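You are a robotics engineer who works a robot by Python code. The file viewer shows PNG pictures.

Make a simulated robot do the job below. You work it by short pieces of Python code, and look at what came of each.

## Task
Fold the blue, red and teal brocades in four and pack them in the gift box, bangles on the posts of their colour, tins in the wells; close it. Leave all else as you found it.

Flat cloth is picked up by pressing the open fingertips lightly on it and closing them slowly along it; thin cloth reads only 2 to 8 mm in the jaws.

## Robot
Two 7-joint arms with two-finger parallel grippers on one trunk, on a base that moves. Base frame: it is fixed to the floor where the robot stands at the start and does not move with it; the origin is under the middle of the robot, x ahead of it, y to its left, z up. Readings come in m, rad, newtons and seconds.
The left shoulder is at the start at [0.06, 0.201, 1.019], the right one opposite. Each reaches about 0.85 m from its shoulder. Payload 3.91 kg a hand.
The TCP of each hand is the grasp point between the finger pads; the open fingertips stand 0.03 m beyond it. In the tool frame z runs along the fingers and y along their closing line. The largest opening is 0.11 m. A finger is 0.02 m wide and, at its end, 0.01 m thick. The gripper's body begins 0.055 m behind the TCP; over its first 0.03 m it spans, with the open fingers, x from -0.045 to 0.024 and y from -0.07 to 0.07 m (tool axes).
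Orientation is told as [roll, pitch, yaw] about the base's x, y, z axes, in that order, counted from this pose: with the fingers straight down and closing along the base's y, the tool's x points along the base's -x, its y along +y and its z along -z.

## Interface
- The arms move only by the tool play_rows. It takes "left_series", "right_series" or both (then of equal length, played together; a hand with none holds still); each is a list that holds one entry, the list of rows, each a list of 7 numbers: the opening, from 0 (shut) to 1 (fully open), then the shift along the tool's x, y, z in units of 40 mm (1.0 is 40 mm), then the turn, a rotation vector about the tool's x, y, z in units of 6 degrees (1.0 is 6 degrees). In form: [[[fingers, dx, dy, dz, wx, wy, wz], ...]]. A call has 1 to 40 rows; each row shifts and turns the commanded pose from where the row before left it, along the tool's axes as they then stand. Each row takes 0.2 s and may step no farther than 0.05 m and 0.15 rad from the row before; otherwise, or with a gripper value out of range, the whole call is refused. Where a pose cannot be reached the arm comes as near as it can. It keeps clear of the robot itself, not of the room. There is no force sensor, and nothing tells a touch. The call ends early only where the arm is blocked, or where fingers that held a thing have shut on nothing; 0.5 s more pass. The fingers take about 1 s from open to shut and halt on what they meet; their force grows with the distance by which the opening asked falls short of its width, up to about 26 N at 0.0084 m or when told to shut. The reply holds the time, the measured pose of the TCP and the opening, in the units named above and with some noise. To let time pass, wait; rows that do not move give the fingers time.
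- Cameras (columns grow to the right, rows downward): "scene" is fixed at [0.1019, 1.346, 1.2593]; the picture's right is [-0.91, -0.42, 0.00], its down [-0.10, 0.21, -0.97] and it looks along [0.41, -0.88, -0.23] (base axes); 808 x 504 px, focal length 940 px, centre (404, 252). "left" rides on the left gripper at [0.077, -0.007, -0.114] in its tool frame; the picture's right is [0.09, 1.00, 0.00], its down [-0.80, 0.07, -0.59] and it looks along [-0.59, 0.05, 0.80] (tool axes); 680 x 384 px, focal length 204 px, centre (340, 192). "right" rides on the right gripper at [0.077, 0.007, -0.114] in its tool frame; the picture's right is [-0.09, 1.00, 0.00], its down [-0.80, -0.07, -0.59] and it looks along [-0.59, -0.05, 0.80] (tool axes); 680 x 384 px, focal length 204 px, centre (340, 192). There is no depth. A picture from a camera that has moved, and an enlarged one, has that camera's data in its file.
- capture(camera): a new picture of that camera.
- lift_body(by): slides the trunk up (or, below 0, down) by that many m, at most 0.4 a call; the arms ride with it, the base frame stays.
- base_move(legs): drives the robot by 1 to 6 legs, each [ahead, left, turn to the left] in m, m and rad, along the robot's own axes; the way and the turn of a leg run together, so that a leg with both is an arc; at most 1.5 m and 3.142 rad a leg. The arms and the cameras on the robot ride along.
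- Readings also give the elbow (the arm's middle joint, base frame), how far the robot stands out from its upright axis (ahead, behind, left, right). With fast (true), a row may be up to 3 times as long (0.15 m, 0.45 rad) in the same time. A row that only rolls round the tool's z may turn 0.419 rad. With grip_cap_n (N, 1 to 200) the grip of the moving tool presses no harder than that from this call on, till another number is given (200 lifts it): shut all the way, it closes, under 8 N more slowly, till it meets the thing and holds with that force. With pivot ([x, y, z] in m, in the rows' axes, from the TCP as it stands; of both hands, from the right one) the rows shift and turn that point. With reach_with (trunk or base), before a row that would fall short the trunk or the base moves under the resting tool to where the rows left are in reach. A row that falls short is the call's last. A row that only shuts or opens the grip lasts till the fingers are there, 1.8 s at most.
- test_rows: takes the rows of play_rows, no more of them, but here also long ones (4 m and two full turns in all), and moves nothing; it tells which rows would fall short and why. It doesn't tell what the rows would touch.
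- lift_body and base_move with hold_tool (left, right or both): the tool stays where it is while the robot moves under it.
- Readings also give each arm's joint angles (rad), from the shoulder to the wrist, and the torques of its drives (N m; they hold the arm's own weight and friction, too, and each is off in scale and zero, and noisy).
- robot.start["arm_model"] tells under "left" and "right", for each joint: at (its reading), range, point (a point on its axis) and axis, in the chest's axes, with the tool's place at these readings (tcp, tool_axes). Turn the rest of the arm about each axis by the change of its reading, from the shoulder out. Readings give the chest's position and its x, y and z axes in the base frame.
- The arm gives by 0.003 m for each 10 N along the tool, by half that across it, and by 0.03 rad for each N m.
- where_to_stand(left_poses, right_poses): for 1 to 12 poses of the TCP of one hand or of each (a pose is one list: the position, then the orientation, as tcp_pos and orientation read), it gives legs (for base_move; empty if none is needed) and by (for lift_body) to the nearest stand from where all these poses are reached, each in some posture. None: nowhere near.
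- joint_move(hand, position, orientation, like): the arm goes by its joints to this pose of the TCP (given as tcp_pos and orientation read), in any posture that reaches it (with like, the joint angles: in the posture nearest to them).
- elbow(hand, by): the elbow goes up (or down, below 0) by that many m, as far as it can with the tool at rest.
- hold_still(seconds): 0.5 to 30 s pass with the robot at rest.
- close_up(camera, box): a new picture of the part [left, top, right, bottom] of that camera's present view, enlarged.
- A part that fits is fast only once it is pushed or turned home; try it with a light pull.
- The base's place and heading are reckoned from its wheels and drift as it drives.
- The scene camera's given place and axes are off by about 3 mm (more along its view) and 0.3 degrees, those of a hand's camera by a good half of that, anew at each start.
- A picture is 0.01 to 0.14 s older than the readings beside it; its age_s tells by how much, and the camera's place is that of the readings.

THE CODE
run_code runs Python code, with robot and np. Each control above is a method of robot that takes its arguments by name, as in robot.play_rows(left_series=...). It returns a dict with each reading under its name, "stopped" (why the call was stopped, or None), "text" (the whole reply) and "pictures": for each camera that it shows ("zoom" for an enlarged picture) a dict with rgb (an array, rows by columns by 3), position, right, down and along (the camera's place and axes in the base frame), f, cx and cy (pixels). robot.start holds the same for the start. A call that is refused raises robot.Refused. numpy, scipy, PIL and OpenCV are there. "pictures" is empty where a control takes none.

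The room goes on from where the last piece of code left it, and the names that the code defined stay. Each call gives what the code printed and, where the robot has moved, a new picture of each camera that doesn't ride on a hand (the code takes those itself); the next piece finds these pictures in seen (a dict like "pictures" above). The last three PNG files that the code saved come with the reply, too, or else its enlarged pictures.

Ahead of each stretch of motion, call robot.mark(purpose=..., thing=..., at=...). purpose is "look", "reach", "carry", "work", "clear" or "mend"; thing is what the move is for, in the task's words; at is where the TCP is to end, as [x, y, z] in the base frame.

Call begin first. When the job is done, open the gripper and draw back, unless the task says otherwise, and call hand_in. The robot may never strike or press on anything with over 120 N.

Request:
begin()

```text
The code runs in /workdir/runs/start0.
time: 0.0
left_tcp_pos: [0.43, 0.1182, 1.0072]
left_orientation: [-0.002, 0.002, 0.002]
left_gripper_width: 0.11
left_joint angles: [-0.417, 0.386, -0.056, 1.721, -0.328, 1.183, 0.513]
left_joint torques: [-3.63, -8.11, 2.06, -4.55, -0.04, 0.02, 0.0]
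left_elbow: [0.176, 0.26, 1.331]
right_tcp_pos: [0.4417, -0.257, 0.952]
right_orientation: [0.002, 0.002, 0.0]
right_gripper_width: 0.11
right_joint angles: [0.288, 0.37, 0.347, 1.784, -0.539, 1.087, 0.314]
right_joint torques: [-3.2, -11.88, 3.83, -5.02, -0.04, -0.09, -0.19]
right_elbow: [0.177, -0.342, 1.303]
trunk travel left (down, up): [-0.463, 0.127]
robot x, y, heading: [0.0004, 0.0034, 0.0]
stands out: [0.49, 0.29, 0.33, 0.41]
chest position: [0.0018, -0.0004, 1.0187]
chest axes: [[1.0, 0.0, -0.0017], [0.0, 1.0, 0.0004], [0.0017, -0.0004, 1.0]]
at 0 s; pictures: scene
```

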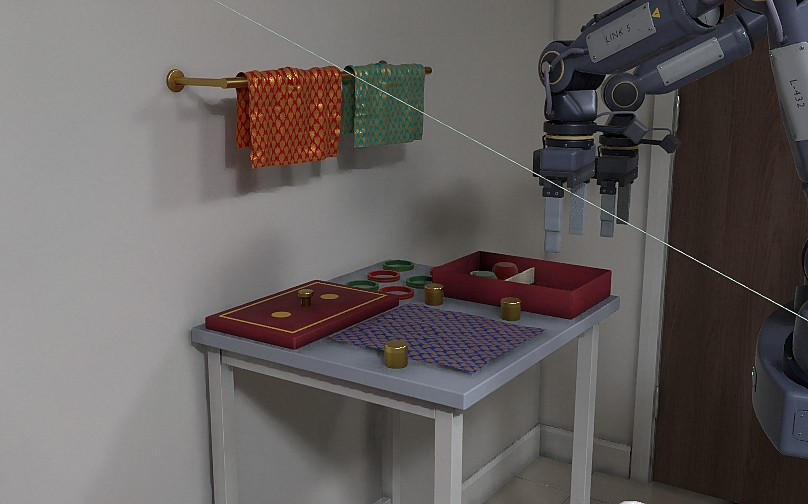

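```python
from PIL import Image
import json
print(robot.start.keys())
print(robot.start['arm_model'])
def save(p,name,scale=1):
    im=Image.fromarray(np.asarray(p['rgb']).astype('uint8'))
    if scale!=1: im=im.resize((int(im.width*scale),int(im.height*scale)),Image.LANCZOS)
    im.save(name)
L0=robot.capture(camera='left')['pictures']['left']
R0=robot.capture(camera='right')['pictures']['right']
S0=robot.start['pictures']['scene']
save(L0,'l0.png',2);save(R0,'r0.png',2)
z=robot.close_up(camera='scene',box=[180,220,640,420])
Z0=z['pictures']['zoom']
save(Z0,'z0.png')
for p in (L0,R0,S0,Z0):
    print({k:v for k,v in p.items() if k!='rgb'},p['rgb'].shape)
```

```text
dict_keys(['stopped', 'text', 'time', 'left_tcp_pos', 'left_orientation', 'left_gripper_width', 'left_joint angles', 'left_joint torques', 'left_elbow', 'right_tcp_pos', 'right_orientation', 'right_gripper_width', 'right_joint angles', 'right_joint torques', 'right_elbow', 'trunk travel left (down, up)', 'robot x, y, heading', 'stands out', 'chest position', 'chest axes', 'pictures', 'arm_model'])
{'left': {'at': [-0.41731, 0.38572, -0.05655, 1.72072, -0.32882, 1.18316, 0.51295], 'range': [[-2.25147, 2.25147], [-1.46608, 2.05949], [-2.56563, 2.56563], [0.03491, 2.6529], [-2.86234, 2.86234], [-2.00713, 2.00713], [-3.00197, 3.00197]], 'point': [[0.0585, 0.1466, -0.1509], [0.0582, 0.2018, 0.0002], [0.0929, 0.2195, 0.0939], [0.1739, 0.2609, 0.3123], [0.2546, 0.2156, 0.2748], [0.4261, 0.1193, 0.1951], [0.4262, 0.1192, 0.1251]], 'axis': [[-0.0016, 0.3433, 0.9393], [0.4058, 0.8586, -0.3131], [-0.3423, -0.1748, -0.9232], [0.3573, 0.8845, -0.3], [-0.8081, 0.4538, 0.3756], [0.4894, 0.8721, -0.0007], [-0.0019, 0.0018, 1.0]], 'slides': [False, False, False, False, False, False, False], 'tcp': [0.4265, 0.1189, -0.0099],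 'tool_axes': [[-1.0, -0.0016, -0.0019], [-0.0016, 1.0, -0.0018], [0.0019, -0.0018, -1.0]]}, 'right': {'at': [0.28798, 0.37036, 0.3475, 1.78442, -0.53983, 1.08769, 0.31346], 'range': [[-2.25147, 2.25147], [-1.46608, 2.05949], [-2.56563, 2.56563], [0.03491, 2.6529], [-2.86234, 2.86234], [-2.00713, 2.00713], [-3.00197, 3.00197]], 'point': [[0.0585, -0.1459, -0.1508], [0.0582, -0.201, 0.0004], [0.0933, -0.2432, 0.0857], [0.175, -0.3416, 0.2847], [0.2592, -0.3143, 0.2385], [0.4381, -0.2563, 0.1402], [0.4382, -0.2563, 0.0702]], 'axis': [[0.0016, 0.3425, -0.9395], [0.2834, 0.9008, 0.3289], [0.3455, -0.4159, 0.8412], [-0.0381, 0.8895, 0.4554], [0.8431, 0.2733, -0.4631], [-0.3084, 0.9512, -0.0002], [0.0016, 0.0003, -1.0]], 'slides': [False, False, False, False, False, False, False], 'tcp': [0.4384, -0.2563, -0.0648], 'tool_axes': [[-1.0, 0.0, -0.0016], [0.0, 1.0, 0.0003], [0.0016, 0.0003, -1.0]]}}
{'position': array([0.3528, 0.1123, 1.1212]), 'right': array([-8.810e-02,  9.961e-01, -4.000e-04]), 'down': array([0.8024, 0.0712, 0.5925]), 'along': array([ 0.5902,  0.0518, -0.8056]), 'f': 204.3, 'cx': 340.0, 'cy': 192.0, 'age_s': 0.029} (384, 680, 3)
{'position': array([ 0.3647, -0.2496,  1.0664]), 'right': array([0.0895, 0.996 , 0.0013]), 'down': array([ 0.8024, -0.0729,  0.5923]), 'along': array([ 0.59  , -0.0519, -0.8058]), 'f': 204.3, 'cx': 340.0, 'cy': 192.0, 'age_s': 0.035} (384, 680, 3)
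{'position': array([0.1019, 1.346 , 1.2593]), 'right': array([-0.9082, -0.4185,  0.    ]), 'down': array([-0.0966,  0.2097, -0.973 ]), 'along': array([ 0.4072, -0.8837, -0.2308]), 'f': 940.5, 'cx': 404.0, 'cy': 252.0, 'age_s': 0.082} (504, 808, 3)
{'position': array([0.1019, 1.346 , 1.2593]), 'right': array([-0.9082, -0.4185,  0.    ]), 'down': array([-0.0966,  0.2097, -0.973 ]), 'along': array([ 0.4072, -0.8837, -0.2308]), 'f': 1652.0, 'cx': 393.5, 'cy': 132.6, 'age_s': 0.082} (504, 808, 3)
at 0 s; pictures: l0.png, r0.png, z0.png
```

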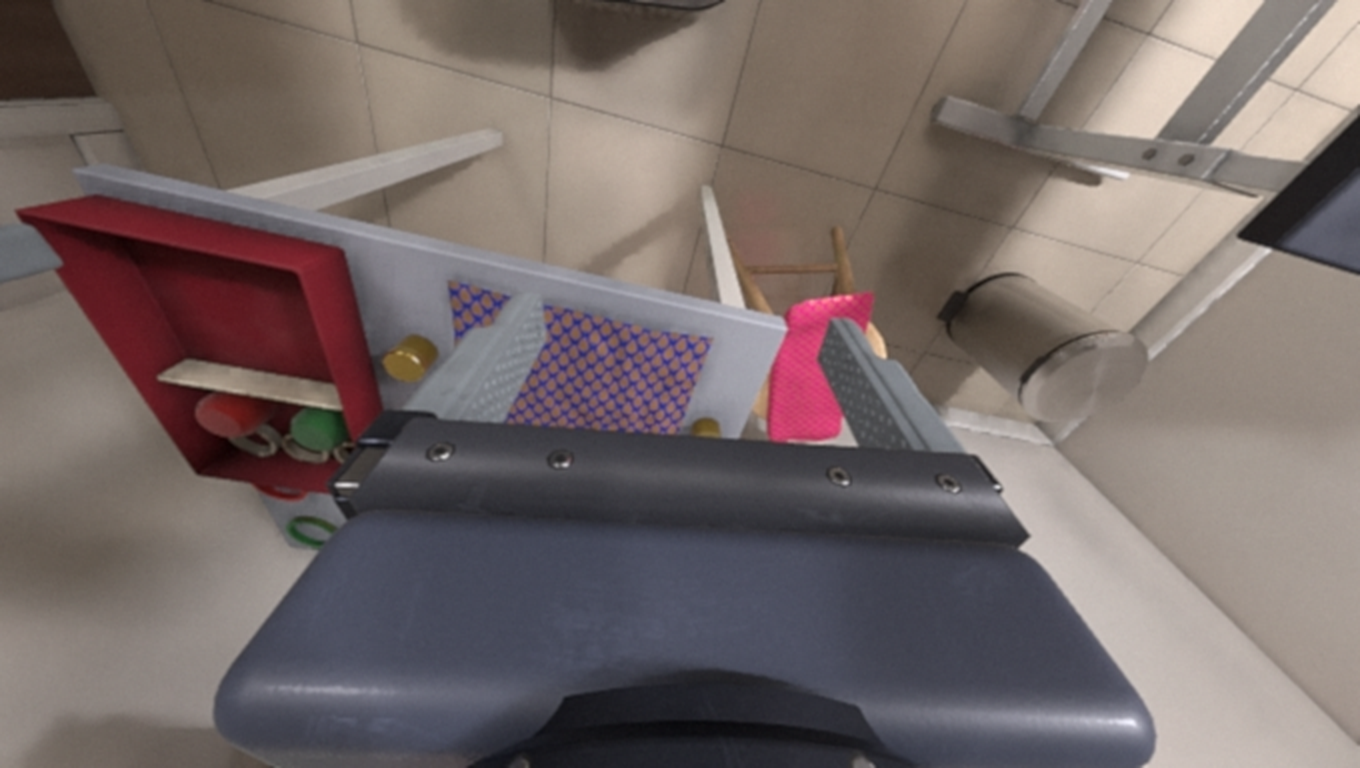

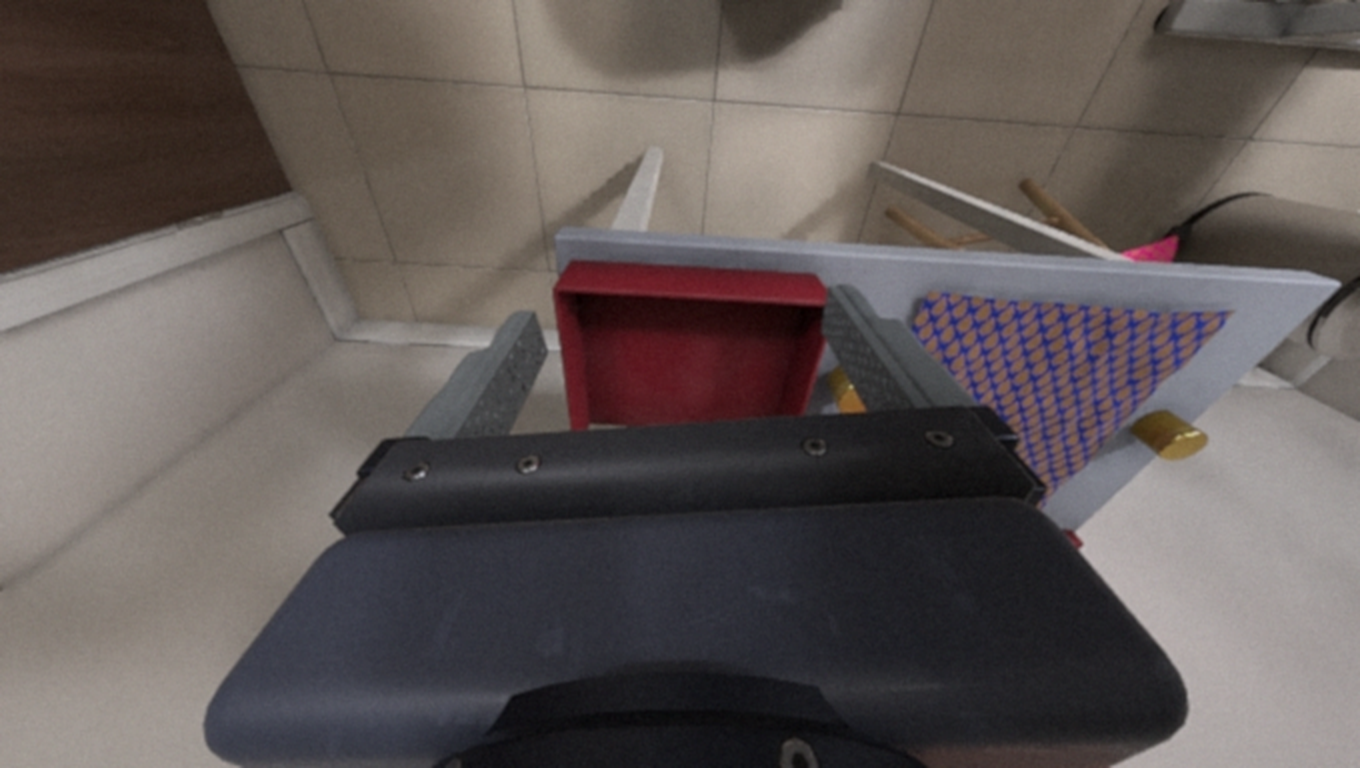

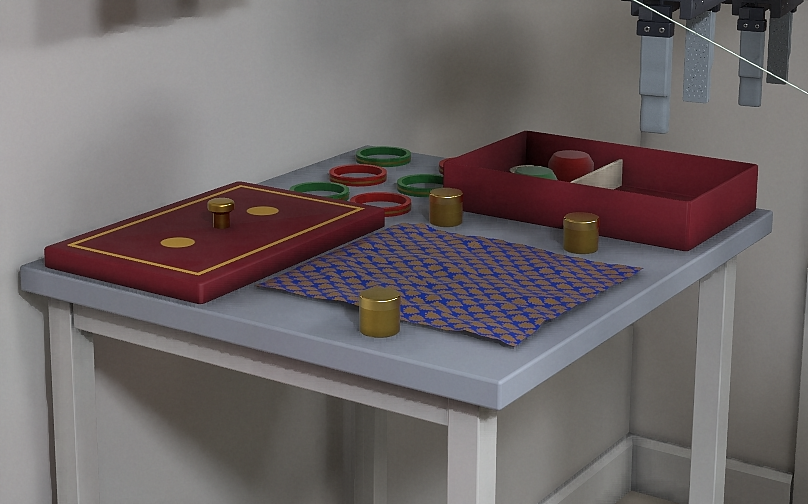

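```python
def zoom(cam,box,name=None):
    p=robot.close_up(camera=cam,box=box)['pictures']['zoom']
    if name: save(p,name)
    return p
Z1=zoom('scene',[400,230,630,340],'z1.png')
Z2=zoom('scene',[320,240,480,330],'z2.png')
Z3=zoom('scene',[150,40,450,190],'z3.png')
for p in (Z1,Z2,Z3):
    print({k:v for k,v in p.items() if k in('f','cx','cy')},p['rgb'].shape)
```

```text
{'f': 3303.9, 'cx': 14.1, 'cy': 136.1} (504, 808, 3)
{'f': 4749.4, 'cx': 424.2, 'cy': 85.3} (504, 808, 3)
{'f': 2533.0, 'cx': 684.1, 'cy': 621.0} (504, 808, 3)
at 0 s; pictures: z1.png, z2.png, z3.png
```

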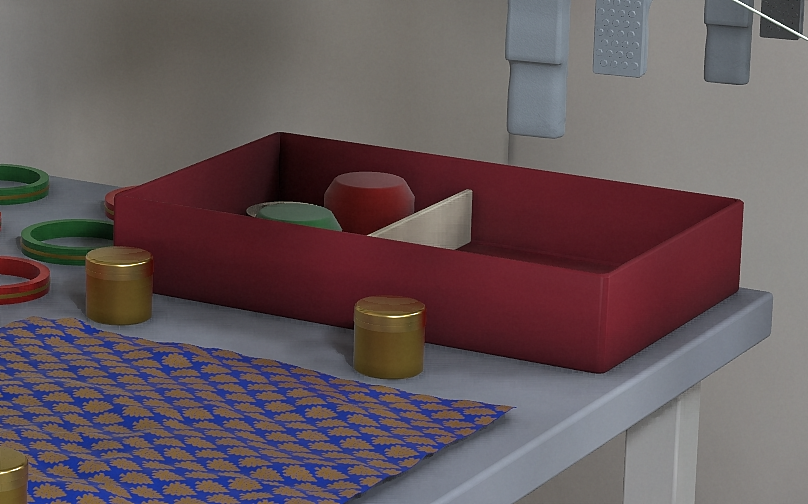

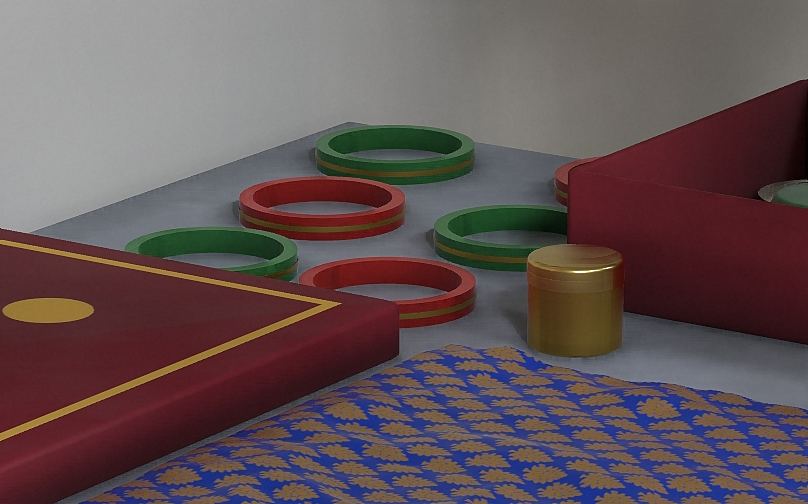

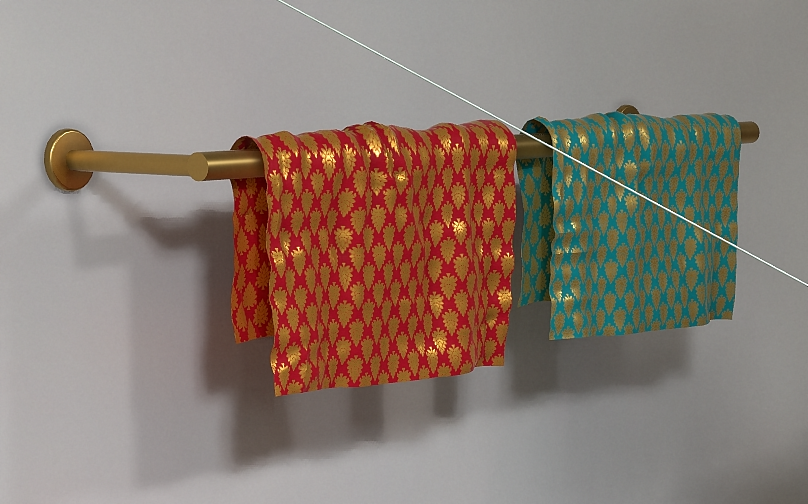

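```python
Z4=zoom('left',[0,70,240,290],'z4.png')
Z5=zoom('scene',[180,260,420,380],'z5.png')
Z6=zoom('left',[200,110,480,260],'z6.png')
for p in (Z4,Z5,Z6):
    print({k:v for k,v in p.items() if k in('f','cx','cy')},p['rgb'].shape)
```

```text
{'f': 356.6, 'cx': 593.5, 'cy': 212.9} (384, 680, 3)
{'f': 3166.3, 'cx': 754.1, 'cy': 23.1} (504, 808, 3)
{'f': 496.2, 'cx': 340.0, 'cy': 209.0} (384, 680, 3)
at 0 s; pictures: z4.png, z5.png, z6.png
```

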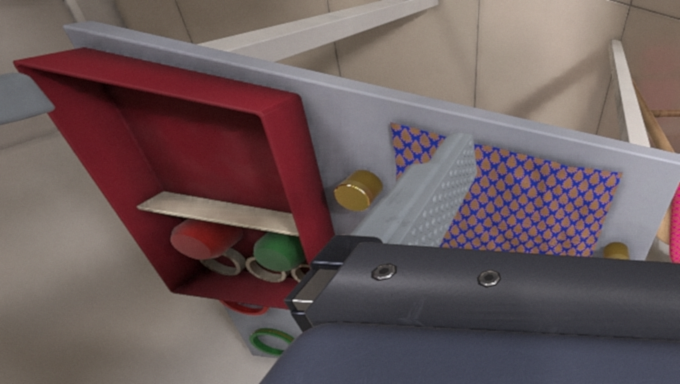

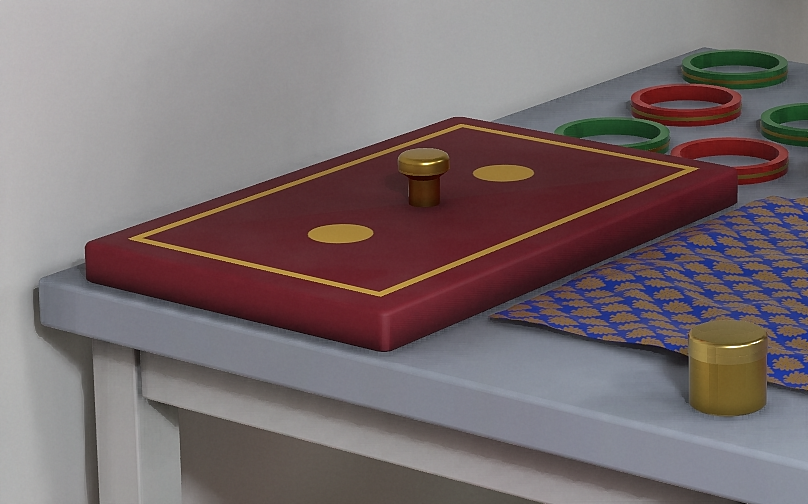

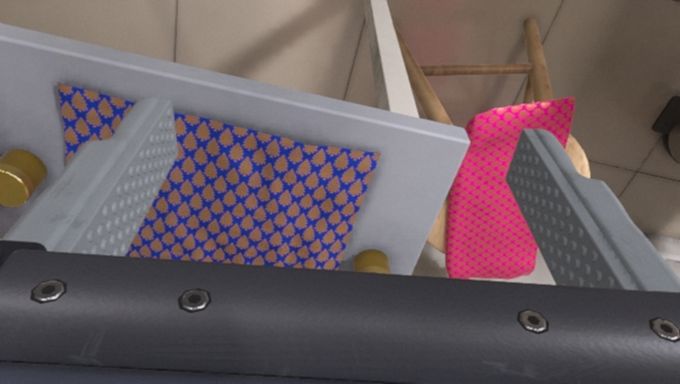

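```python
np.set_printoptions(precision=4,suppress=True)
def ray(p,u,v):
    d=np.array(p['along'])+np.array(p['right'])*(u-p['cx'])/p['f']+np.array(p['down'])*(v-p['cy'])/p['f']
    return np.array(p['position']),d/np.linalg.norm(d)
def onz(p,u,v,z):
    o,d=ray(p,u,v); return o+d*(z-o[2])/d[2]
def onx(p,u,v,x):
    o,d=ray(p,u,v); return o+d*(x-o[0])/d[0]
def ony(p,u,v,y):
    o,d=ray(p,u,v); return o+d*(y-o[1])/d[1]
def tri(*obs):
    A=np.zeros((3,3));b=np.zeros(3);rs=[]
    for p,u,v in obs:
        o,d=ray(p,u,v);M=np.eye(3)-np.outer(d,d);A+=M;b+=M@o;rs.append((o,M))
    x=np.linalg.solve(A,b)
    return x,[round(float(np.linalg.norm(M@(x-o))),4) for o,M in rs]
def proj(p,X):
    d=np.array(X)-p['position'];z=d@p['along']
    return np.array([p['cx']+p['f']*(d@p['right'])/z,p['cy']+p['f']*(d@p['down'])/z])
print('table near-left top',tri((Z0,499,382),(L0,785/2,327/2),(R0,1340/2,285/2)))
print('table near-right top',tri((Z1,773,294),(L0,75/2,171/2),(R0,556/2,236/2)))
print('box near-left top',tri((Z1,607,273),(L0,301/2,272/2),(R0,826/2,303/2)))
print('box near-right top',tri((Z1,742,200),(L0,18/2,211/2),(R0,555/2,291/2)))
print('box far-right top',tri((Z1,279,132),(Z4,171,292)))
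print('blue near-left',tri((Z0,516,347),(Z6,380,153),(R0,1233/2,311/2)))
print('blue near-right',tri((Z1,516,407),(Z6,57,83),(R0,927/2,292/2)))
print('tin1 top',tri((Z1,390,305),(Z4,353,196)))
print('tin3 top',tri((Z5,728,331),(R0,1188/2,444/2)))
print('red post top',tri((Z1,369,180),(Z4,188,241)))
print('green post top',tri((Z1,297,211),(Z4,275,253)))
print('divider right top',tri((Z1,470,190),(Z4,139,208)))
```

```text
table near-left top (array([0.5282, 0.2273, 0.7789]), [0.0005, 0.0003, 0.0005])
table near-right top (array([ 0.4429, -0.3426,  0.7757]), [0.0033, 0.004, 0.0008])
box near-left top (array([ 0.4872, -0.1643,  0.8257]), [0.0041, 0.0054, 0.0025])
box near-right top (array([ 0.4605, -0.3355,  0.8265]), [0.0035, 0.0032, 0.0011])
box far-right top (array([ 0.726 , -0.3643,  0.832 ]), [0.0009, 0.0009])
blue near-left (array([0.5417, 0.1595, 0.7826]), [0.0022, 0.0022, 0.0006])
blue near-right (array([ 0.5046, -0.0778,  0.7835]), [0.0026, 0.0028, 0.0008])
tin1 top (array([ 0.5777, -0.1176,  0.8136]), [0.0007, 0.0007])
tin3 top (array([0.6564, 0.168 , 0.8126]), [0.0012, 0.0012])
red post top (array([ 0.6536, -0.3147,  0.821 ]), [0.0018, 0.0018])
green post top (array([ 0.6614, -0.2231,  0.8241]), [0.0023, 0.0023])
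divider right top (array([ 0.6086, -0.3424,  0.8166]), [0.0025, 0.0025])
at 0 s; pictures: none, as the robot has not moved
```

```python
import cv2
ZT=0.778
TH=np.radians(-8.5)
EU=np.array([np.cos(TH),np.sin(TH),0]);EV=np.array([-np.sin(TH),np.cos(TH),0]);EZ=np.array([0,0,1.])
def W(u,v,z): return EU*u+EV*v+EZ*z
def T(X): X=np.array(X);return np.array([X@EU,X@EV,X[2]])
def rect(p,z,ur=(0.42,1.08),vr=(-0.36,0.40),res=0.0007,grid=0.05,name=None):
    us=np.arange(ur[1],ur[0],-res);vs=np.arange(vr[1],vr[0],-res)
    U,V=np.meshgrid(us,vs,indexing='ij')
    X=U[...,None]*EU+V[...,None]*EV+z*EZ
    d=X-p['position'];zz=d@p['along']
    mx=(p['cx']+p['f']*(d@p['right'])/zz-0.5).astype('float32');my=(p['cy']+p['f']*(d@p['down'])/zz-0.5).astype('float32')
    mx[zz<=0]=-10
    im=cv2.remap(np.asarray(p['rgb']).astype('uint8'),mx,my,cv2.INTER_CUBIC)
    im=np.ascontiguousarray(im)
    if grid:
        ov=im.copy()
        for u in np.arange(np.ceil(ur[0]/grid)*grid,ur[1],grid):
            r=int(round((ur[1]-u)/res));cv2.line(ov,(0,r),(im.shape[1],r),(255,255,255),1);cv2.putText(im,'%.2f'%u,(2,r-2),0,0.4,(255,255,0),1);cv2.putText(ov,'%.2f'%u,(2,r-2),0,0.4,(255,255,0),1)
        for v in np.arange(np.ceil(vr[0]/grid)*grid,vr[1],grid):
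            c=int(round((vr[1]-v)/res));cv2.line(ov,(c,0),(c,im.shape[0]),(255,255,255),1);cv2.putText(im,'%.2f'%v,(c+2,12),0,0.4,(255,255,0),1);cv2.putText(ov,'%.2f'%v,(c+2,12),0,0.4,(255,255,0),1)
        im=cv2.addWeighted(im,0.7,ov,0.3,0)
    if name: Image.fromarray(im).save(name)
    return im
rect(Z0,ZT,name='t0.png')
for n,X in dict(tnl=[0.5282,0.2273,0.7789],tnr=[0.4429,-0.3426,0.7757],bnl=[0.4872,-0.1643,0.8257],bnr=[0.4605,-0.3355,0.8265],bfr=[0.726,-0.3643,0.832]).items(): print(n,T(X))
print('table far left',T(onz(Z5,40,278,ZT)),'far right',T(onz(Z2,349,122,ZT)))
print('box bottom nl',T(onz(Z1,605,373,ZT)),'nr',T(onz(Z1,739,289,ZT)))
for zb in (0.826,0.832,0.838,0.842):
    print(zb,[T(onz(Z1,*q,zb)) for q in [(607,273),(742,200),(279,132),(116,194)]])
print('lid bottom',[T(onz(Z5,*q,ZT)) for q in [(86,281),(385,352),(737,203)]])
for zb in (0.798,0.802):
  print('lid top',[T(onz(Z5,*q,zb)) for q in [(86,243),(385,313),(737,168),(459,116)]])
print('blue',[T(onz(Z0,*q,ZT+.003)) for q in [(516,347),(643,268),(412,223),(256,286)]])
for n,q in dict(g1=(395,141),r1=(322,194),g2=(212,244),r2=(387,276),g3=(520,222)).items():
    print(n,T(onz(Z2,*q,ZT+0.01)))
```

```text
tnl [0.4888 0.3029 0.7789]
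tnr [ 0.4887 -0.2734  0.7757]
bnl [ 0.5061 -0.0905  0.8257]
bnr [ 0.505  -0.2637  0.8265]
bfr [ 0.7719 -0.253   0.832 ]
table far left [1.01   0.2959 0.778 ] far right [ 1.0037 -0.2767  0.778 ]
box bottom nl [ 0.5018 -0.0917  0.778 ] nr [ 0.5021 -0.268   0.778 ]
0.826 [array([ 0.506 , -0.0988,  0.826 ]), array([ 0.5035, -0.2695,  0.826 ]), array([ 0.7821, -0.273 ,  0.826 ]), array([ 0.7853, -0.1001,  0.826 ])]
0.832 [array([ 0.4976, -0.0788,  0.832 ]), array([ 0.4952, -0.2471,  0.832 ]), array([ 0.7699, -0.2506,  0.832 ]), array([ 0.773, -0.08 ,  0.832])]
0.838 [array([ 0.4892, -0.0588,  0.838 ]), array([ 0.4869, -0.2248,  0.838 ]), array([ 0.7578, -0.2281,  0.838 ]), array([ 0.7608, -0.06  ,  0.838 ])]
0.842 [array([ 0.4837, -0.0454,  0.842 ]), array([ 0.4813, -0.2098,  0.842 ]), array([ 0.7496, -0.2132,  0.842 ]), array([ 0.7526, -0.0467,  0.842 ])]
lid bottom [array([0.9877, 0.287 , 0.778 ]), array([0.7977, 0.2878, 0.778 ]), array([0.7946, 0.0006, 0.778 ])]
lid top [array([0.9857, 0.2877, 0.798 ]), array([0.7948, 0.2904, 0.798 ]), array([0.7933, 0.0025, 0.798 ]), array([ 0.9825, -0.0003,  0.798 ])]
lid top [array([0.9763, 0.2968, 0.802 ]), array([0.7871, 0.2995, 0.802 ]), array([0.7856, 0.0142, 0.802 ]), array([0.9732, 0.0114, 0.802 ])]
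blue [array([0.5112, 0.2353, 0.781 ]), array([ 0.5128, -0.0103,  0.781 ]), array([ 0.7725, -0.0166,  0.781 ]), array([0.7823, 0.2289, 0.781 ])]
g1 [ 0.9467 -0.2263  0.788 ]
r1 [ 0.9232 -0.1391  0.788 ]
g2 [ 0.9158 -0.055   0.788 ]
r2 [ 0.8358 -0.0539  0.788 ]
g3 [ 0.8357 -0.1457  0.788 ]
at 0 s; pictures: t0.png
```

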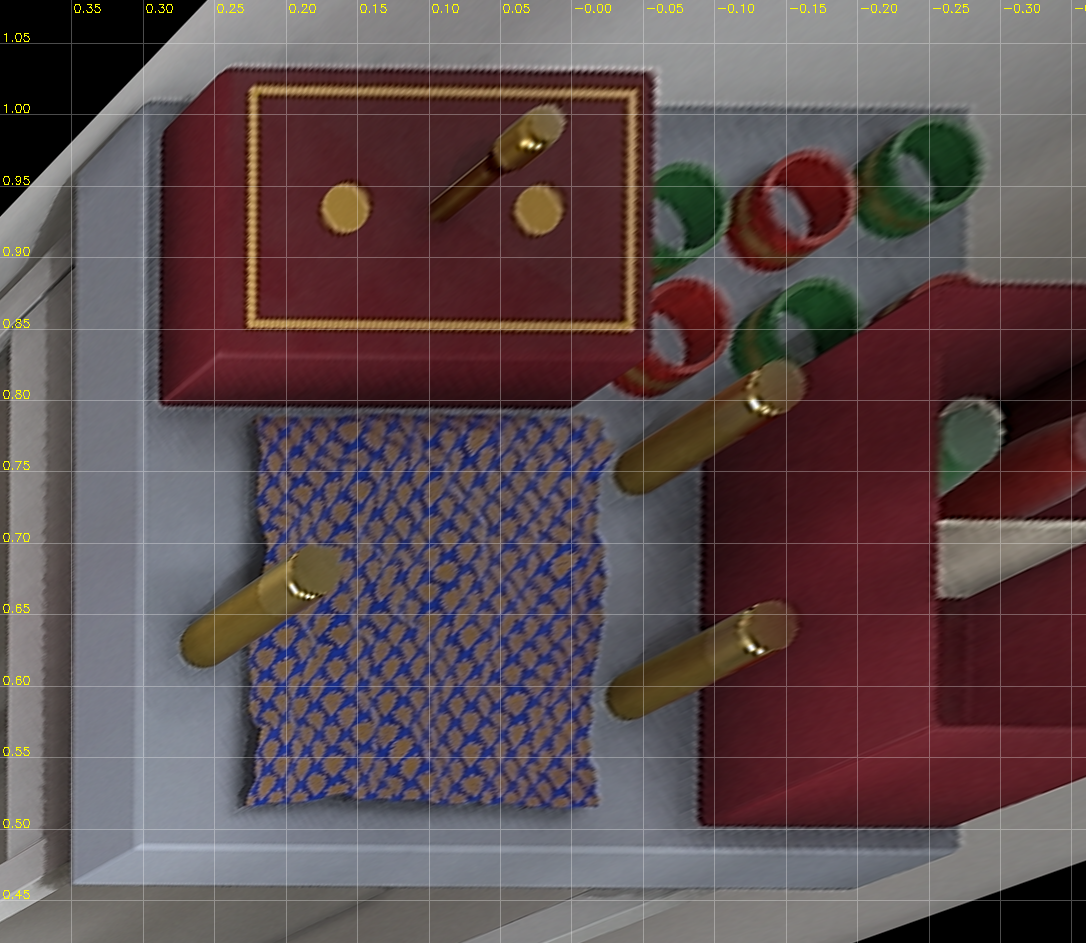

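```python
def onplane(p,u,v,n,c):
    o,d=ray(p,u,v); return o+d*(c-o@n)/(d@n)
for uw in (1.01,1.02,1.03,1.05):
    P=T(onplane(Z3,66,160,EU,uw)); 
    Q=T(onplane(Z3,212,166,EV,P[1]))
    print(uw,'plate',P,'rod',Q,'far plate',T(onplane(Z3,627,120,EU,uw)))
    ur=Q[0]
    print('   rod ends',T(onplane(Z3,198,167,EU,ur)),T(onplane(Z3,755,132,EU,ur)))
    print('   red front',[T(onplane(Z3,*q,EU,ur-0.016)) for q in [(275,397),(504,366),(266,165),(516,150)]])
    print('   red back',[T(onplane(Z3,*q,EU,ur+0.016)) for q in [(236,344),(232,165)]])
    print('   teal front',[T(onplane(Z3,*q,EU,ur-0.016)) for q in [(549,340),(733,319),(552,145),(741,135)]])
    print('   teal back',[T(onplane(Z3,*q,EU,ur+0.016)) for q in [(520,305),(520,145)]])
Z7=zoom('scene',[215,55,360,175],'z7.png')
Z8=zoom('scene',[320,50,445,160],'z8.png')
Z9=zoom('left',[70,170,190,260],'z9.png')
```

```text
1.01 plate [1.01   0.3041 1.181 ] rod [0.896  0.3041 1.1811] far plate [ 1.01   -0.2657  1.1857]
   rod ends [0.896 0.315 1.181] [ 0.896  -0.2657  1.1794]
   red front [array([0.88  , 0.2778, 1.0509]), array([0.88  , 0.0632, 1.0447]), array([0.88  , 0.278 , 1.1809]), array([0.88  , 0.0471, 1.1796])]
   red back [array([0.912 , 0.2739, 1.0785]), array([0.912 , 0.2712, 1.1796])]
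   teal front [array([0.88  , 0.0145, 1.0563]), array([ 0.88  , -0.211 ,  1.0483]), array([0.88  , 0.0086, 1.1812]), array([ 0.88  , -0.2207,  1.1792])]
   teal back [array([0.912 , 0.0028, 1.0761]), array([0.912 , 0.0002, 1.1801])]
1.02 plate [1.02   0.2947 1.1803] rod [0.905  0.2947 1.1804] far plate [ 1.02   -0.2802  1.185 ]
   rod ends [0.905  0.3057 1.1803] [ 0.905  -0.2803  1.1786]
   red front [array([0.889, 0.268, 1.049]), array([0.889 , 0.0515, 1.0427]), array([0.889 , 0.2682, 1.1802]), array([0.889 , 0.0352, 1.1789])]
   red back [array([0.921 , 0.2643, 1.0769]), array([0.921 , 0.2616, 1.1789])]
   teal front [array([0.889 , 0.0022, 1.0544]), array([ 0.889 , -0.2253,  1.0464]), array([ 0.889 , -0.0037,  1.1805]), array([ 0.889 , -0.2351,  1.1785])]
   teal back [array([ 0.921 , -0.0092,  1.0745]), array([ 0.921 , -0.0118,  1.1794])]
1.03 plate [1.03   0.2853 1.1796] rod [0.914  0.2853 1.1797] far plate [ 1.03   -0.2948  1.1843]
   rod ends [0.914  0.2964 1.1796] [ 0.914  -0.2948  1.1779]
   red front [array([0.898 , 0.2582, 1.0471]), array([0.898 , 0.0397, 1.0408]), array([0.898 , 0.2584, 1.1795]), array([0.898 , 0.0232, 1.1782])]
   red back [array([0.93  , 0.2548, 1.0753]), array([0.93  , 0.2521, 1.1782])]
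   teal front [array([ 0.898 , -0.01  ,  1.0526]), array([ 0.898 , -0.2396,  1.0445]), array([ 0.898 , -0.0159,  1.1798]), array([ 0.898 , -0.2495,  1.1777])]
   teal back [array([ 0.93  , -0.0211,  1.0728]), array([ 0.93  , -0.0238,  1.1786])]
1.05 plate [1.05   0.2665 1.1782] rod [0.9319 0.2665 1.1782] far plate [ 1.05   -0.3239  1.183 ]
   rod ends [0.9319 0.2778 1.1782] [ 0.9319 -0.3239  1.1765]
   red front [array([0.9159, 0.2386, 1.0433]), array([0.9159, 0.0161, 1.0368]), array([0.9159, 0.2388, 1.178 ]), array([ 0.9159, -0.0006,  1.1767])]
   red back [array([0.9479, 0.2358, 1.0721]), array([0.9479, 0.233 , 1.1768])]
   teal front [array([ 0.9159, -0.0344,  1.0488]), array([ 0.9159, -0.2682,  1.0406]), array([ 0.9159, -0.0405,  1.1784]), array([ 0.9159, -0.2782,  1.1763])]
   teal back [array([ 0.9479, -0.045 ,  1.0696]), array([ 0.9479, -0.0477,  1.1772])]
at 0 s; pictures: z7.png, z8.png, z9.png
```

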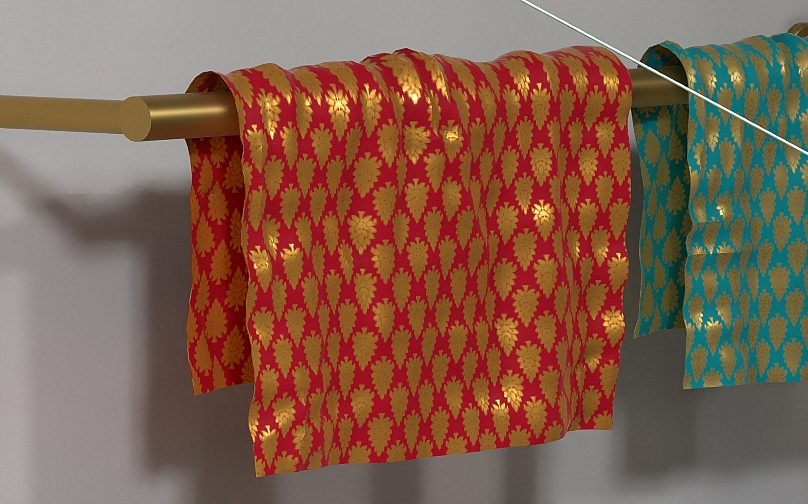

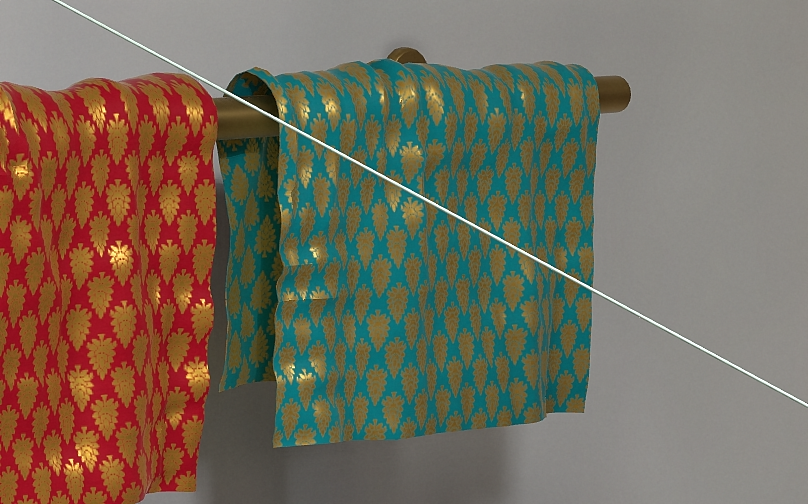

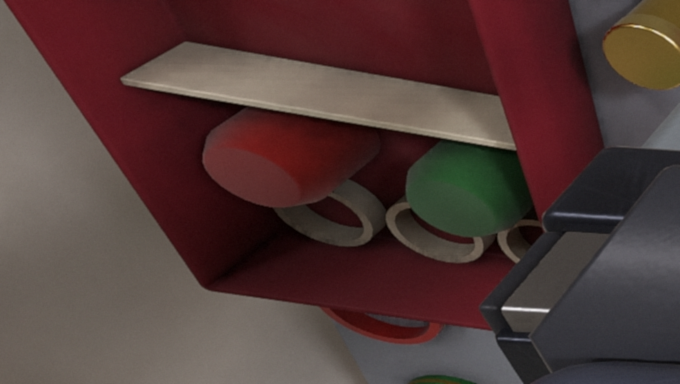

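```python
for z in (0.03,0.1,0.2,0.3):
    print(z,onz(L0,690/2,12/2,z),onz(L0,560/2,3/2,z),onz(L0,722/2,2/2,z))
print('trunk front',ony(S0,752,372,0.0),ony(S0,752,372,0.08),ony(S0,757,440,0.05),ony(S0,775,320,0.05))
print('legs',T(onz(L0,500/2,138/2,0)),T(onz(L0,707/2,187/2,0)),T(onz(R0,655/2,150/2,0)),T(onz(R0,876/2,163/2,0)))
print('stool',T(onz(L0,837/2,228/2,0)),T(onz(R0,1025/2,182/2,0)),T(onz(R0,890/2,212/2,0)))
print('wall',T(onz(R0,350/2,338/2,0)),T(onz(R0,400/2,322/2,0)),T(onz(R0,540/2,328/2,0)),T(onz(R0,312/2,215/2,0)),T(onz(R0,355/2,320/2,0)))
Za=zoom('scene',[420,310,555,394],'za.png')
Zb=zoom('scene',[320,300,455,384],'zb.png')
Zc=zoom('left',[240,0,400,90],'zc.png')
```

```text
0.03 [0.2372 0.1215 0.03  ] [ 0.2466 -0.1345  0.03  ] [0.2171 0.1826 0.03  ]
0.1 [0.2446 0.1209 0.1   ] [ 0.2534 -0.1187  0.1   ] [0.2258 0.1781 0.1   ]
0.2 [0.2552 0.1201 0.2   ] [ 0.2632 -0.096   0.2   ] [0.2383 0.1717 0.2   ]
0.3 [0.2658 0.1192 0.3   ] [ 0.2729 -0.0734  0.3   ] [0.2507 0.1652 0.3   ]
trunk front [0.1802 0.     0.7871] [0.1755 0.08   0.8152] [0.1629 0.05   0.7075] [0.1545 0.05   0.8817]
legs [ 0.5329 -0.2262  0.    ] [0.5204 0.2778 0.    ] [ 0.5225 -0.2412  0.    ] [0.5188 0.2709 0.    ]
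stool [0.5355 0.6411 0.    ] [0.5375 0.6386 0.    ] [0.6225 0.3424 0.    ]
wall [ 1.0666 -1.1398  0.    ] [ 1.0034 -0.9724  0.    ] [ 0.9997 -0.5685  0.    ] [ 0.7132 -1.0875  0.    ] [ 1.0044 -1.1003  0.    ]
at 0 s; pictures: za.png, zb.png, zc.png
```

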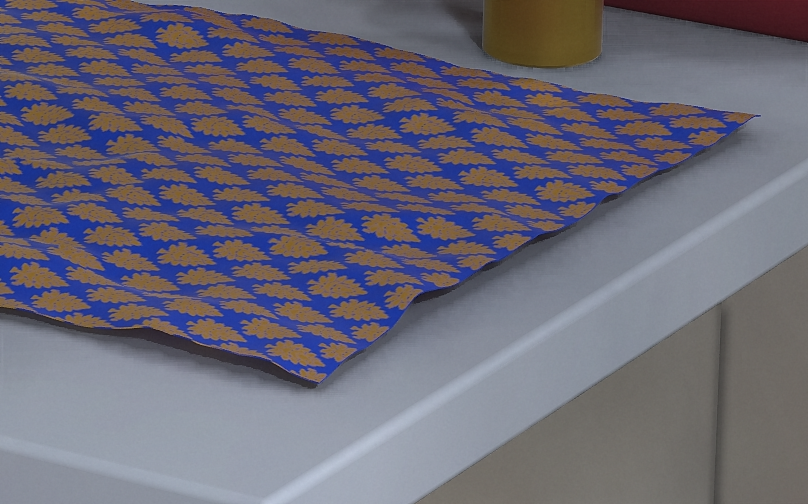

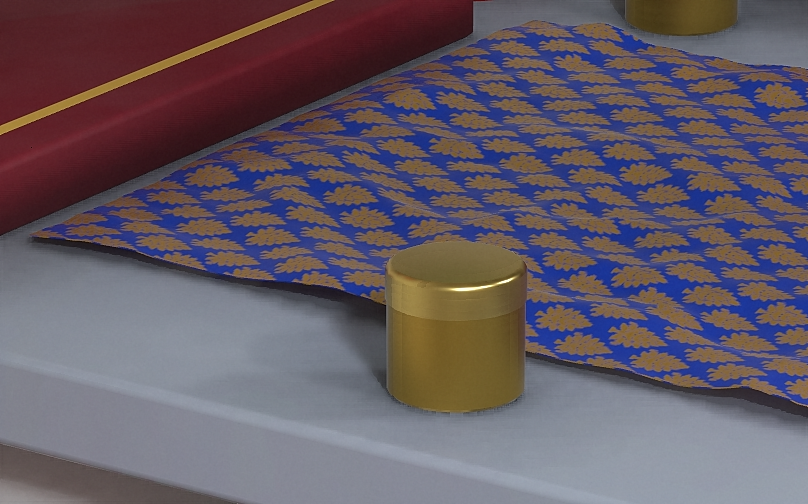

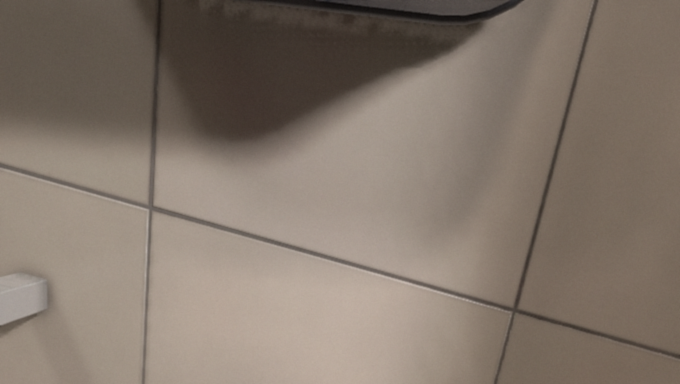

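```python
from scipy.spatial.transform import Rotation as Rot, Slerp
from scipy.optimize import least_squares
R0m=np.diag([-1.,1,-1])
def Rz(a): return Rot.from_euler('z',a,degrees=True).as_matrix()
def Ry(a): return Rot.from_euler('y',a,degrees=True).as_matrix()
def Rx(a): return Rot.from_euler('x',a,degrees=True).as_matrix()
RT=Rz(np.degrees(TH))
def ori(yaw=0,fwd=0,left=0):
    # table frame: yaw about vertical, then fingers tilted forward (+u) by fwd and toward +v by left
    return RT@Rx(left)@Ry(-fwd)@Rz(yaw)@R0m
def rpy(R): return Rot.from_matrix(R@R0m.T).as_euler('xyz')
def Rof(o): return Rot.from_euler('xyz',o).as_matrix()@R0m
AM=robot.start['arm_model']
def fk(h,q,full=False):
    m=AM[h];R=np.eye(3);t=np.zeros(3);pts=[]
    for i in range(7):
        a=np.array(m['axis'][i]);a=a/np.linalg.norm(a);p=np.array(m['point'][i])
        pts.append(R@p+t)
        Ri=Rot.from_rotvec(a*(q[i]-m['at'][i])).as_matrix()
        t=t+R@(p-Ri@p);R=R@Ri
    P=R@np.array(m['tcp'])+t;RR=R@np.array(m['tool_axes']).T
    return (P,RR,pts) if full else (P,RR)
def ik(h,P,R,chest,heading,q0):
    Rc=Rz(np.degrees(heading));Pc=Rc.T@(P-chest);Rr=Rc.T@R
    rg=np.array(AM[h]['range']);q0=np.clip(q0,rg[:,0]+.03,rg[:,1]-.03)
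    def f(q):
        p,r=fk(h,q);return np.r_[(p-Pc)*10,Rot.from_matrix(r@Rr.T).as_rotvec()*2,0.02*(q-q0)]
    s=least_squares(f,q0,bounds=(rg[:,0]+.02,rg[:,1]-.02))
    p,r,pts=fk(h,s.x,True)
    return s.x,np.linalg.norm(p-Pc),[Rc@x+chest for x in pts]
print(np.linalg.norm(np.array(AM['left']['point'][3])-AM['left']['point'][1]),np.linalg.norm(np.array(AM['left']['point'][5])-AM['left']['point'][3]))
def pose(u,v,z,**k): return (W(u,v,z),ori(**k))
KL=[pose(.646,.19,.808,yaw=-90),pose(.58,.19,.95,yaw=-90),pose(.53,.19,.81,yaw=-90,fwd=30),pose(.89,.23,1.2,yaw=-90,fwd=45),pose(.89,-.04,1.2,yaw=-90,fwd=45),pose(.63,.26,.81),pose(.89,.144,.84,yaw=45),pose(.64,-.178,.87,yaw=-45)]
KR=[pose(.646,.03,.808,yaw=90),pose(.58,.03,.95,yaw=90),pose(.53,.03,.81,yaw=90,fwd=30),pose(.89,.07,1.2,yaw=90,fwd=45),pose(.89,-.2,1.2,yaw=90,fwd=45),pose(.6,.11,.81),pose(.53,-.18,.83,yaw=90,fwd=15),pose(.947,-.226,.81,fwd=15),pose(.916,-.055,.81,fwd=15),pose(.69,-.215,.84),pose(.75,-.13,.83)]
for bu,bv,cz in [(0.15,0.0,1.05),(0.2,0.0,1.02),(0.2,0.0,1.12),(0.22,0.02,1.08)]:
    print('base',bu,bv,cz)
    for h,K in (('left',KL),('right',KR)):
        for P,R in K:
            q,e,pts=ik(h,P,R,W(bu,bv,cz),TH,np.array(AM[h]['at']))
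            print('  ',h,T(P),round(e,3),q.round(2),'elbow',T(pts[3]).round(2))
print(robot.where_to_stand(left_poses=[list(P)+list(rpy(R)) for P,R in KL],right_poses=[list(P)+list(rpy(R)) for P,R in KR])['text'])
```

```text
0.3380616955527497 0.3120756959457112
base 0.15 0.0 1.05
   left [0.646 0.19  0.808] 0.0 [ 0.14  0.89  0.19  1.66 -0.77  0.76 -0.98] elbow [0.47 0.31 1.24]
   left [0.58 0.19 0.95] 0.0 [ 0.02  0.45  0.18  1.87 -0.53  0.95 -1.08] elbow [0.35 0.31 1.34]
   left [0.53 0.19 0.81] 0.0 [ 0.36  0.78  0.34  2.43 -2.49  0.77  0.65] elbow [0.43 0.36 1.25]
   left [0.89 0.23 1.2 ] 0.0 [-0.08  0.76  0.16  0.68 -0.57  0.98 -1.42] elbow [0.44 0.27 1.29]
   left [ 0.89 -0.04  1.2 ] 0.004 [-0.55  1.25 -0.16  0.05 -0.48  1.26 -1.17] elbow [0.48 0.08 1.21]
   left [0.63 0.26 0.81] 0.0 [ 0.07  0.8  -0.12  1.71 -0.45  0.63  0.21] elbow [0.45 0.3  1.27]
   left [0.89  0.144 0.84 ] 0.017 [-0.08  1.58 -0.04  0.05 -0.31  1.45  0.88] elbow [0.55 0.18 1.06]
   left [ 0.64  -0.178  0.87 ] 0.0 [-0.65  1.3   0.11  0.97 -0.41  1.15  0.13] elbow [0.47 0.05 1.2 ]
   right [0.646 0.03  0.808] 0.0 [-0.16  1.19  0.45  1.41 -0.94  0.99 -0.51] elbow [ 0.52 -0.2   1.18]
   right [0.58 0.03 0.95] 0.0 [-0.19  0.86  0.61  1.61 -0.79  1.18 -0.43] elbow [ 0.46 -0.23  1.27]
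   right [0.53 0.03 0.81] 0.0 [-0.3   1.12  0.46  2.1  -1.94  1.01  0.74] elbow [ 0.5  -0.17  1.22]
   right [0.89 0.07 1.2 ] 0.01 [-0.58  1.27  0.14  0.05 -0.8   1.24 -1.12] elbow [ 0.48 -0.07  1.2 ]
   right [ 0.89 -0.2   1.2 ] 0.0 [-0.03  0.8   0.46  0.69 -0.87  1.04 -1.29] elbow [ 0.45 -0.28  1.27]
   right [0.6  0.11 0.81] 0.0 [-0.5   1.21  0.2   1.38 -0.63  0.88  1.07] elbow [ 0.49 -0.1   1.21]
   right [ 0.53 -0.18  0.83] 0.0 [ 0.31  0.66  0.4   2.29 -1.68  0.58 -0.02] elbow [ 0.41 -0.35  1.28]
   right [ 0.947 -0.226  0.81 ] 0.02 [ 0.07  1.6   0.27  0.05 -0.62  1.12 -0.02] elbow [ 0.55 -0.22  1.03]
   right [ 0.916 -0.055  0.81 ] 0.012 [-0.18  1.69  0.24  0.05 -0.65  1.17  0.25] elbow [ 0.54 -0.13  1.03]
   right [ 0.69  -0.215  0.84 ] 0.0 [ 0.18  0.89  0.23  1.47 -0.69  0.91  0.43] elbow [ 0.47 -0.32  1.24]
   right [ 0.75 -0.13  0.83] 0.0 [ 0.01  1.11  0.23  1.14 -0.66  1.05  0.48] elbow [ 0.51 -0.25  1.19]
base 0.2 0.0 1.02
   left [0.646 0.19  0.808] 0.0 [ 0.12  0.73  0.19  1.86 -0.77  0.72 -0.92] elbow [0.48 0.31 1.25]
   left [0.58 0.19 0.95] 0.0 [-0.09  0.27  0.1   2.01 -0.45  0.98 -1.11] elbow [0.35 0.31 1.33]
   left [0.53 0.19 0.81] 0.0 [ 0.34  0.65  0.37  2.61 -2.48  0.81  0.73] elbow [0.45 0.36 1.25]
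   left [0.89 0.23 1.2 ] 0.0 [-0.09  0.58  0.17  0.9  -0.59  0.97 -1.36] elbow [0.44 0.28 1.29]
   left [ 0.89 -0.04  1.2 ] 0.0 [-0.62  0.99 -0.04  0.46 -0.66  1.2  -1.02] elbow [0.49 0.11 1.25]
   left [0.63 0.26 0.81] 0.0 [ 0.03  0.64 -0.16  1.91 -0.46  0.6   0.23] elbow [0.46 0.3  1.27]
   left [0.89  0.144 0.84 ] 0.0 [-0.12  1.36 -0.11  0.44 -0.24  1.39  0.93] elbow [0.59 0.19 1.1 ]
   left [ 0.64  -0.178  0.87 ] 0.0 [-0.71  1.16  0.13  1.18 -0.41  1.1   0.23] elbow [0.49 0.06 1.22]
   right [0.646 0.03  0.808] 0.0 [-0.17  1.07  0.48  1.61 -0.95  0.97 -0.38] elbow [ 0.55 -0.21  1.19]
   right [0.58 0.03 0.95] 0.0 [-0.2   0.74  0.68  1.75 -0.74  1.19 -0.34] elbow [ 0.48 -0.24  1.27]
   right [0.53 0.03 0.81] 0.0 [-0.4   1.04  0.52  2.23 -1.84  1.06  0.83] elbow [ 0.53 -0.15  1.22]
   right [0.89 0.07 1.2 ] 0.0 [-0.62  1.11  0.2   0.27 -0.89  1.3  -1.02] elbow [ 0.51 -0.09  1.22]
   right [ 0.89 -0.2   1.2 ] 0.0 [ 0.02  0.63  0.52  0.9  -0.9   1.05 -1.2 ] elbow [ 0.46 -0.3   1.28]
   right [0.6  0.11 0.81] 0.0 [-0.56  1.09  0.21  1.56 -0.62  0.84  1.18] elbow [ 0.51 -0.11  1.22]
   right [ 0.53 -0.18  0.83] 0.0 [ 0.31  0.5   0.46  2.46 -1.63  0.57  0.02] elbow [ 0.41 -0.35  1.28]
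   right [ 0.947 -0.226  0.81 ] 0.0 [ 0.1   1.39  0.26  0.41 -0.64  1.11  0.09] elbow [ 0.59 -0.25  1.07]
   right [ 0.916 -0.055  0.81 ] 0.0 [-0.16  1.4   0.21  0.59 -0.69  1.05  0.45] elbow [ 0.59 -0.17  1.09]
   right [ 0.69  -0.215  0.84 ] 0.0 [ 0.19  0.72  0.24  1.69 -0.69  0.88  0.48] elbow [ 0.48 -0.33  1.24]
   right [ 0.75 -0.13  0.83] 0.0 [ 0.    0.94  0.24  1.4  -0.66  0.99  0.57] elbow [ 0.53 -0.27  1.21]
base 0.2 0.0 1.12
   left [0.646 0.19  0.808] 0.0 [ 0.14  0.99  0.1   1.81 -0.97  0.53 -0.77] elbow [0.54 0.3  1.28]
   left [0.58 0.19 0.95] 0.0 [ 0.07  0.51  0.17  2.1  -0.71  0.7  -0.9 ] elbow [0.42 0.31 1.39]
   left [0.53 0.19 0.81] 0.0 [ 0.43  1.11  0.2   2.47 -2.84  1.08  0.85] elbow [0.53 0.37 1.22]
   left [0.89 0.23 1.2 ] 0.0 [ 0.01  0.58  0.2   1.2  -0.72  0.69 -1.2 ] elbow [0.44 0.3  1.38]
   left [ 0.89 -0.04  1.2 ] 0.0 [-0.56  0.93  0.01  0.88 -0.83  0.91 -0.77] elbow [0.49 0.14 1.36]
   left [0.63 0.26 0.81] 0.0 [ 0.09  0.91 -0.2   1.85 -0.55  0.36  0.31] elbow [0.52 0.29 1.31]
   left [0.89  0.144 0.84 ] 0.0 [-0.06  1.53 -0.11  0.38 -0.26  1.26  0.93] elbow [0.6  0.19 1.14]
   left [ 0.64  -0.178  0.87 ] 0.0 [-0.67  1.34  0.1   1.18 -0.46  0.92  0.26] elbow [0.52 0.04 1.26]
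   right [0.646 0.03  0.808] 0.0 [-0.17  1.28  0.37  1.55 -1.08  0.8  -0.31] elbow [ 0.58 -0.18  1.23]
   right [0.58 0.03 0.95] 0.0 [-0.2   0.92  0.56  1.83 -0.92  0.97 -0.23] elbow [ 0.52 -0.22  1.33]
   right [0.53 0.03 0.81] 0.0 [-0.3   1.39  0.44  2.13 -2.17  1.17  0.99] elbow [ 0.58 -0.13  1.21]
   right [0.89 0.07 1.2 ] 0.0 [-0.49  1.01  0.29  0.79 -1.09  1.04 -0.7 ] elbow [ 0.51 -0.14  1.34]
   right [ 0.89 -0.2   1.2 ] 0.0 [ 0.13  0.64  0.51  1.2  -1.02  0.79 -1.01] elbow [ 0.46 -0.32  1.37]
   right [0.6  0.11 0.81] 0.0 [-0.58  1.31  0.08  1.51 -0.63  0.64  1.19] elbow [ 0.53 -0.06  1.27]
   right [ 0.53 -0.18  0.83] 0.0 [ 0.53  0.98  0.49  2.39 -2.22  0.84  0.35] elbow [ 0.5  -0.4   1.25]
   right [ 0.947 -0.226  0.81 ] 0.0 [ 0.13  1.62  0.26  0.23 -0.64  1.04  0.04] elbow [ 0.59 -0.24  1.09]
   right [ 0.916 -0.055  0.81 ] 0.0 [-0.12  1.6   0.19  0.47 -0.7   0.94  0.43] elbow [ 0.59 -0.16  1.13]
   right [ 0.69  -0.215  0.84 ] 0.0 [ 0.18  0.94  0.13  1.66 -0.79  0.66  0.55] elbow [ 0.53 -0.32  1.29]
   right [ 0.75 -0.13  0.83] 0.0 [ 0.02  1.14  0.16  1.37 -0.72  0.8   0.6 ] elbow [ 0.56 -0.26  1.25]
base 0.22 0.02 1.08
   left [0.646 0.19  0.808] 0.0 [ 0.08  0.88  0.12  1.91 -0.94  0.56 -0.72] elbow [0.54 0.32 1.28]
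   left [0.58 0.19 0.95] 0.0 [-0.04  0.39  0.17  2.14 -0.59  0.78 -0.91] elbow [0.41 0.32 1.38]
   left [0.53 0.19 0.81] 0.0 [ 0.28  1.03  0.24  2.59 -2.7   1.12  0.93] elbow [0.56 0.36 1.22]
   left [0.89 0.23 1.2 ] 0.0 [-0.07  0.52  0.17  1.2  -0.69  0.77 -1.19] elbow [0.44 0.31 1.36]
   left [ 0.89 -0.04  1.2 ] 0.0 [-0.62  0.91  0.    0.81 -0.8   1.01 -0.79] elbow [0.5  0.15 1.33]
   left [0.63 0.26 0.81] 0.0 [-0.01  0.79 -0.21  1.97 -0.54  0.39  0.36] elbow [0.52 0.3  1.3 ]
   left [0.89  0.144 0.84 ] 0.0 [-0.14  1.37 -0.14  0.64 -0.22  1.19  0.98] elbow [0.61 0.2  1.16]
   left [ 0.64  -0.178  0.87 ] 0.0 [-0.73  1.28  0.12  1.19 -0.44  0.99  0.3 ] elbow [0.52 0.05 1.25]
   right [0.646 0.03  0.808] 0.0 [-0.14  1.15  0.41  1.7  -1.07  0.82 -0.28] elbow [ 0.58 -0.19  1.23]
   right [0.58 0.03 0.95] 0.0 [-0.16  0.78  0.63  1.91 -0.85  1.02 -0.25] elbow [ 0.51 -0.23  1.32]
   right [0.53 0.03 0.81] 0.0 [-0.31  1.27  0.5   2.27 -2.1   1.2   1.01] elbow [ 0.59 -0.12  1.21]
   right [0.89 0.07 1.2 ] 0.0 [-0.48  0.9   0.33  0.85 -1.08  1.09 -0.72] elbow [ 0.51 -0.14  1.32]
   right [ 0.89 -0.2   1.2 ] 0.0 [ 0.18  0.55  0.56  1.2  -0.95  0.86 -1.09] elbow [ 0.45 -0.31  1.34]
   right [0.6  0.11 0.81] 0.0 [-0.59  1.16  0.09  1.66 -0.64  0.64  1.22] elbow [ 0.54 -0.06  1.27]
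   right [ 0.53 -0.18  0.83] 0.0 [ 0.59  0.78  0.55  2.5  -2.12  0.77  0.27] elbow [ 0.48 -0.39  1.26]
   right [ 0.947 -0.226  0.81 ] 0.0 [ 0.18  1.38  0.25  0.6  -0.67  0.94  0.13] elbow [ 0.6  -0.26  1.12]
   right [ 0.916 -0.055  0.81 ] 0.0 [-0.09  1.39  0.18  0.77 -0.73  0.87  0.51] elbow [ 0.61 -0.17  1.15]
   right [ 0.69  -0.215  0.84 ] 0.0 [ 0.23  0.8   0.17  1.76 -0.77  0.7   0.51] elbow [ 0.51 -0.31  1.28]
   right [ 0.75 -0.13  0.83] 0.0 [ 0.05  1.    0.18  1.5  -0.72  0.82  0.6 ] elbow [ 0.56 -0.26  1.25]
legs: None
by: None
at 0 s; pictures: scene
```

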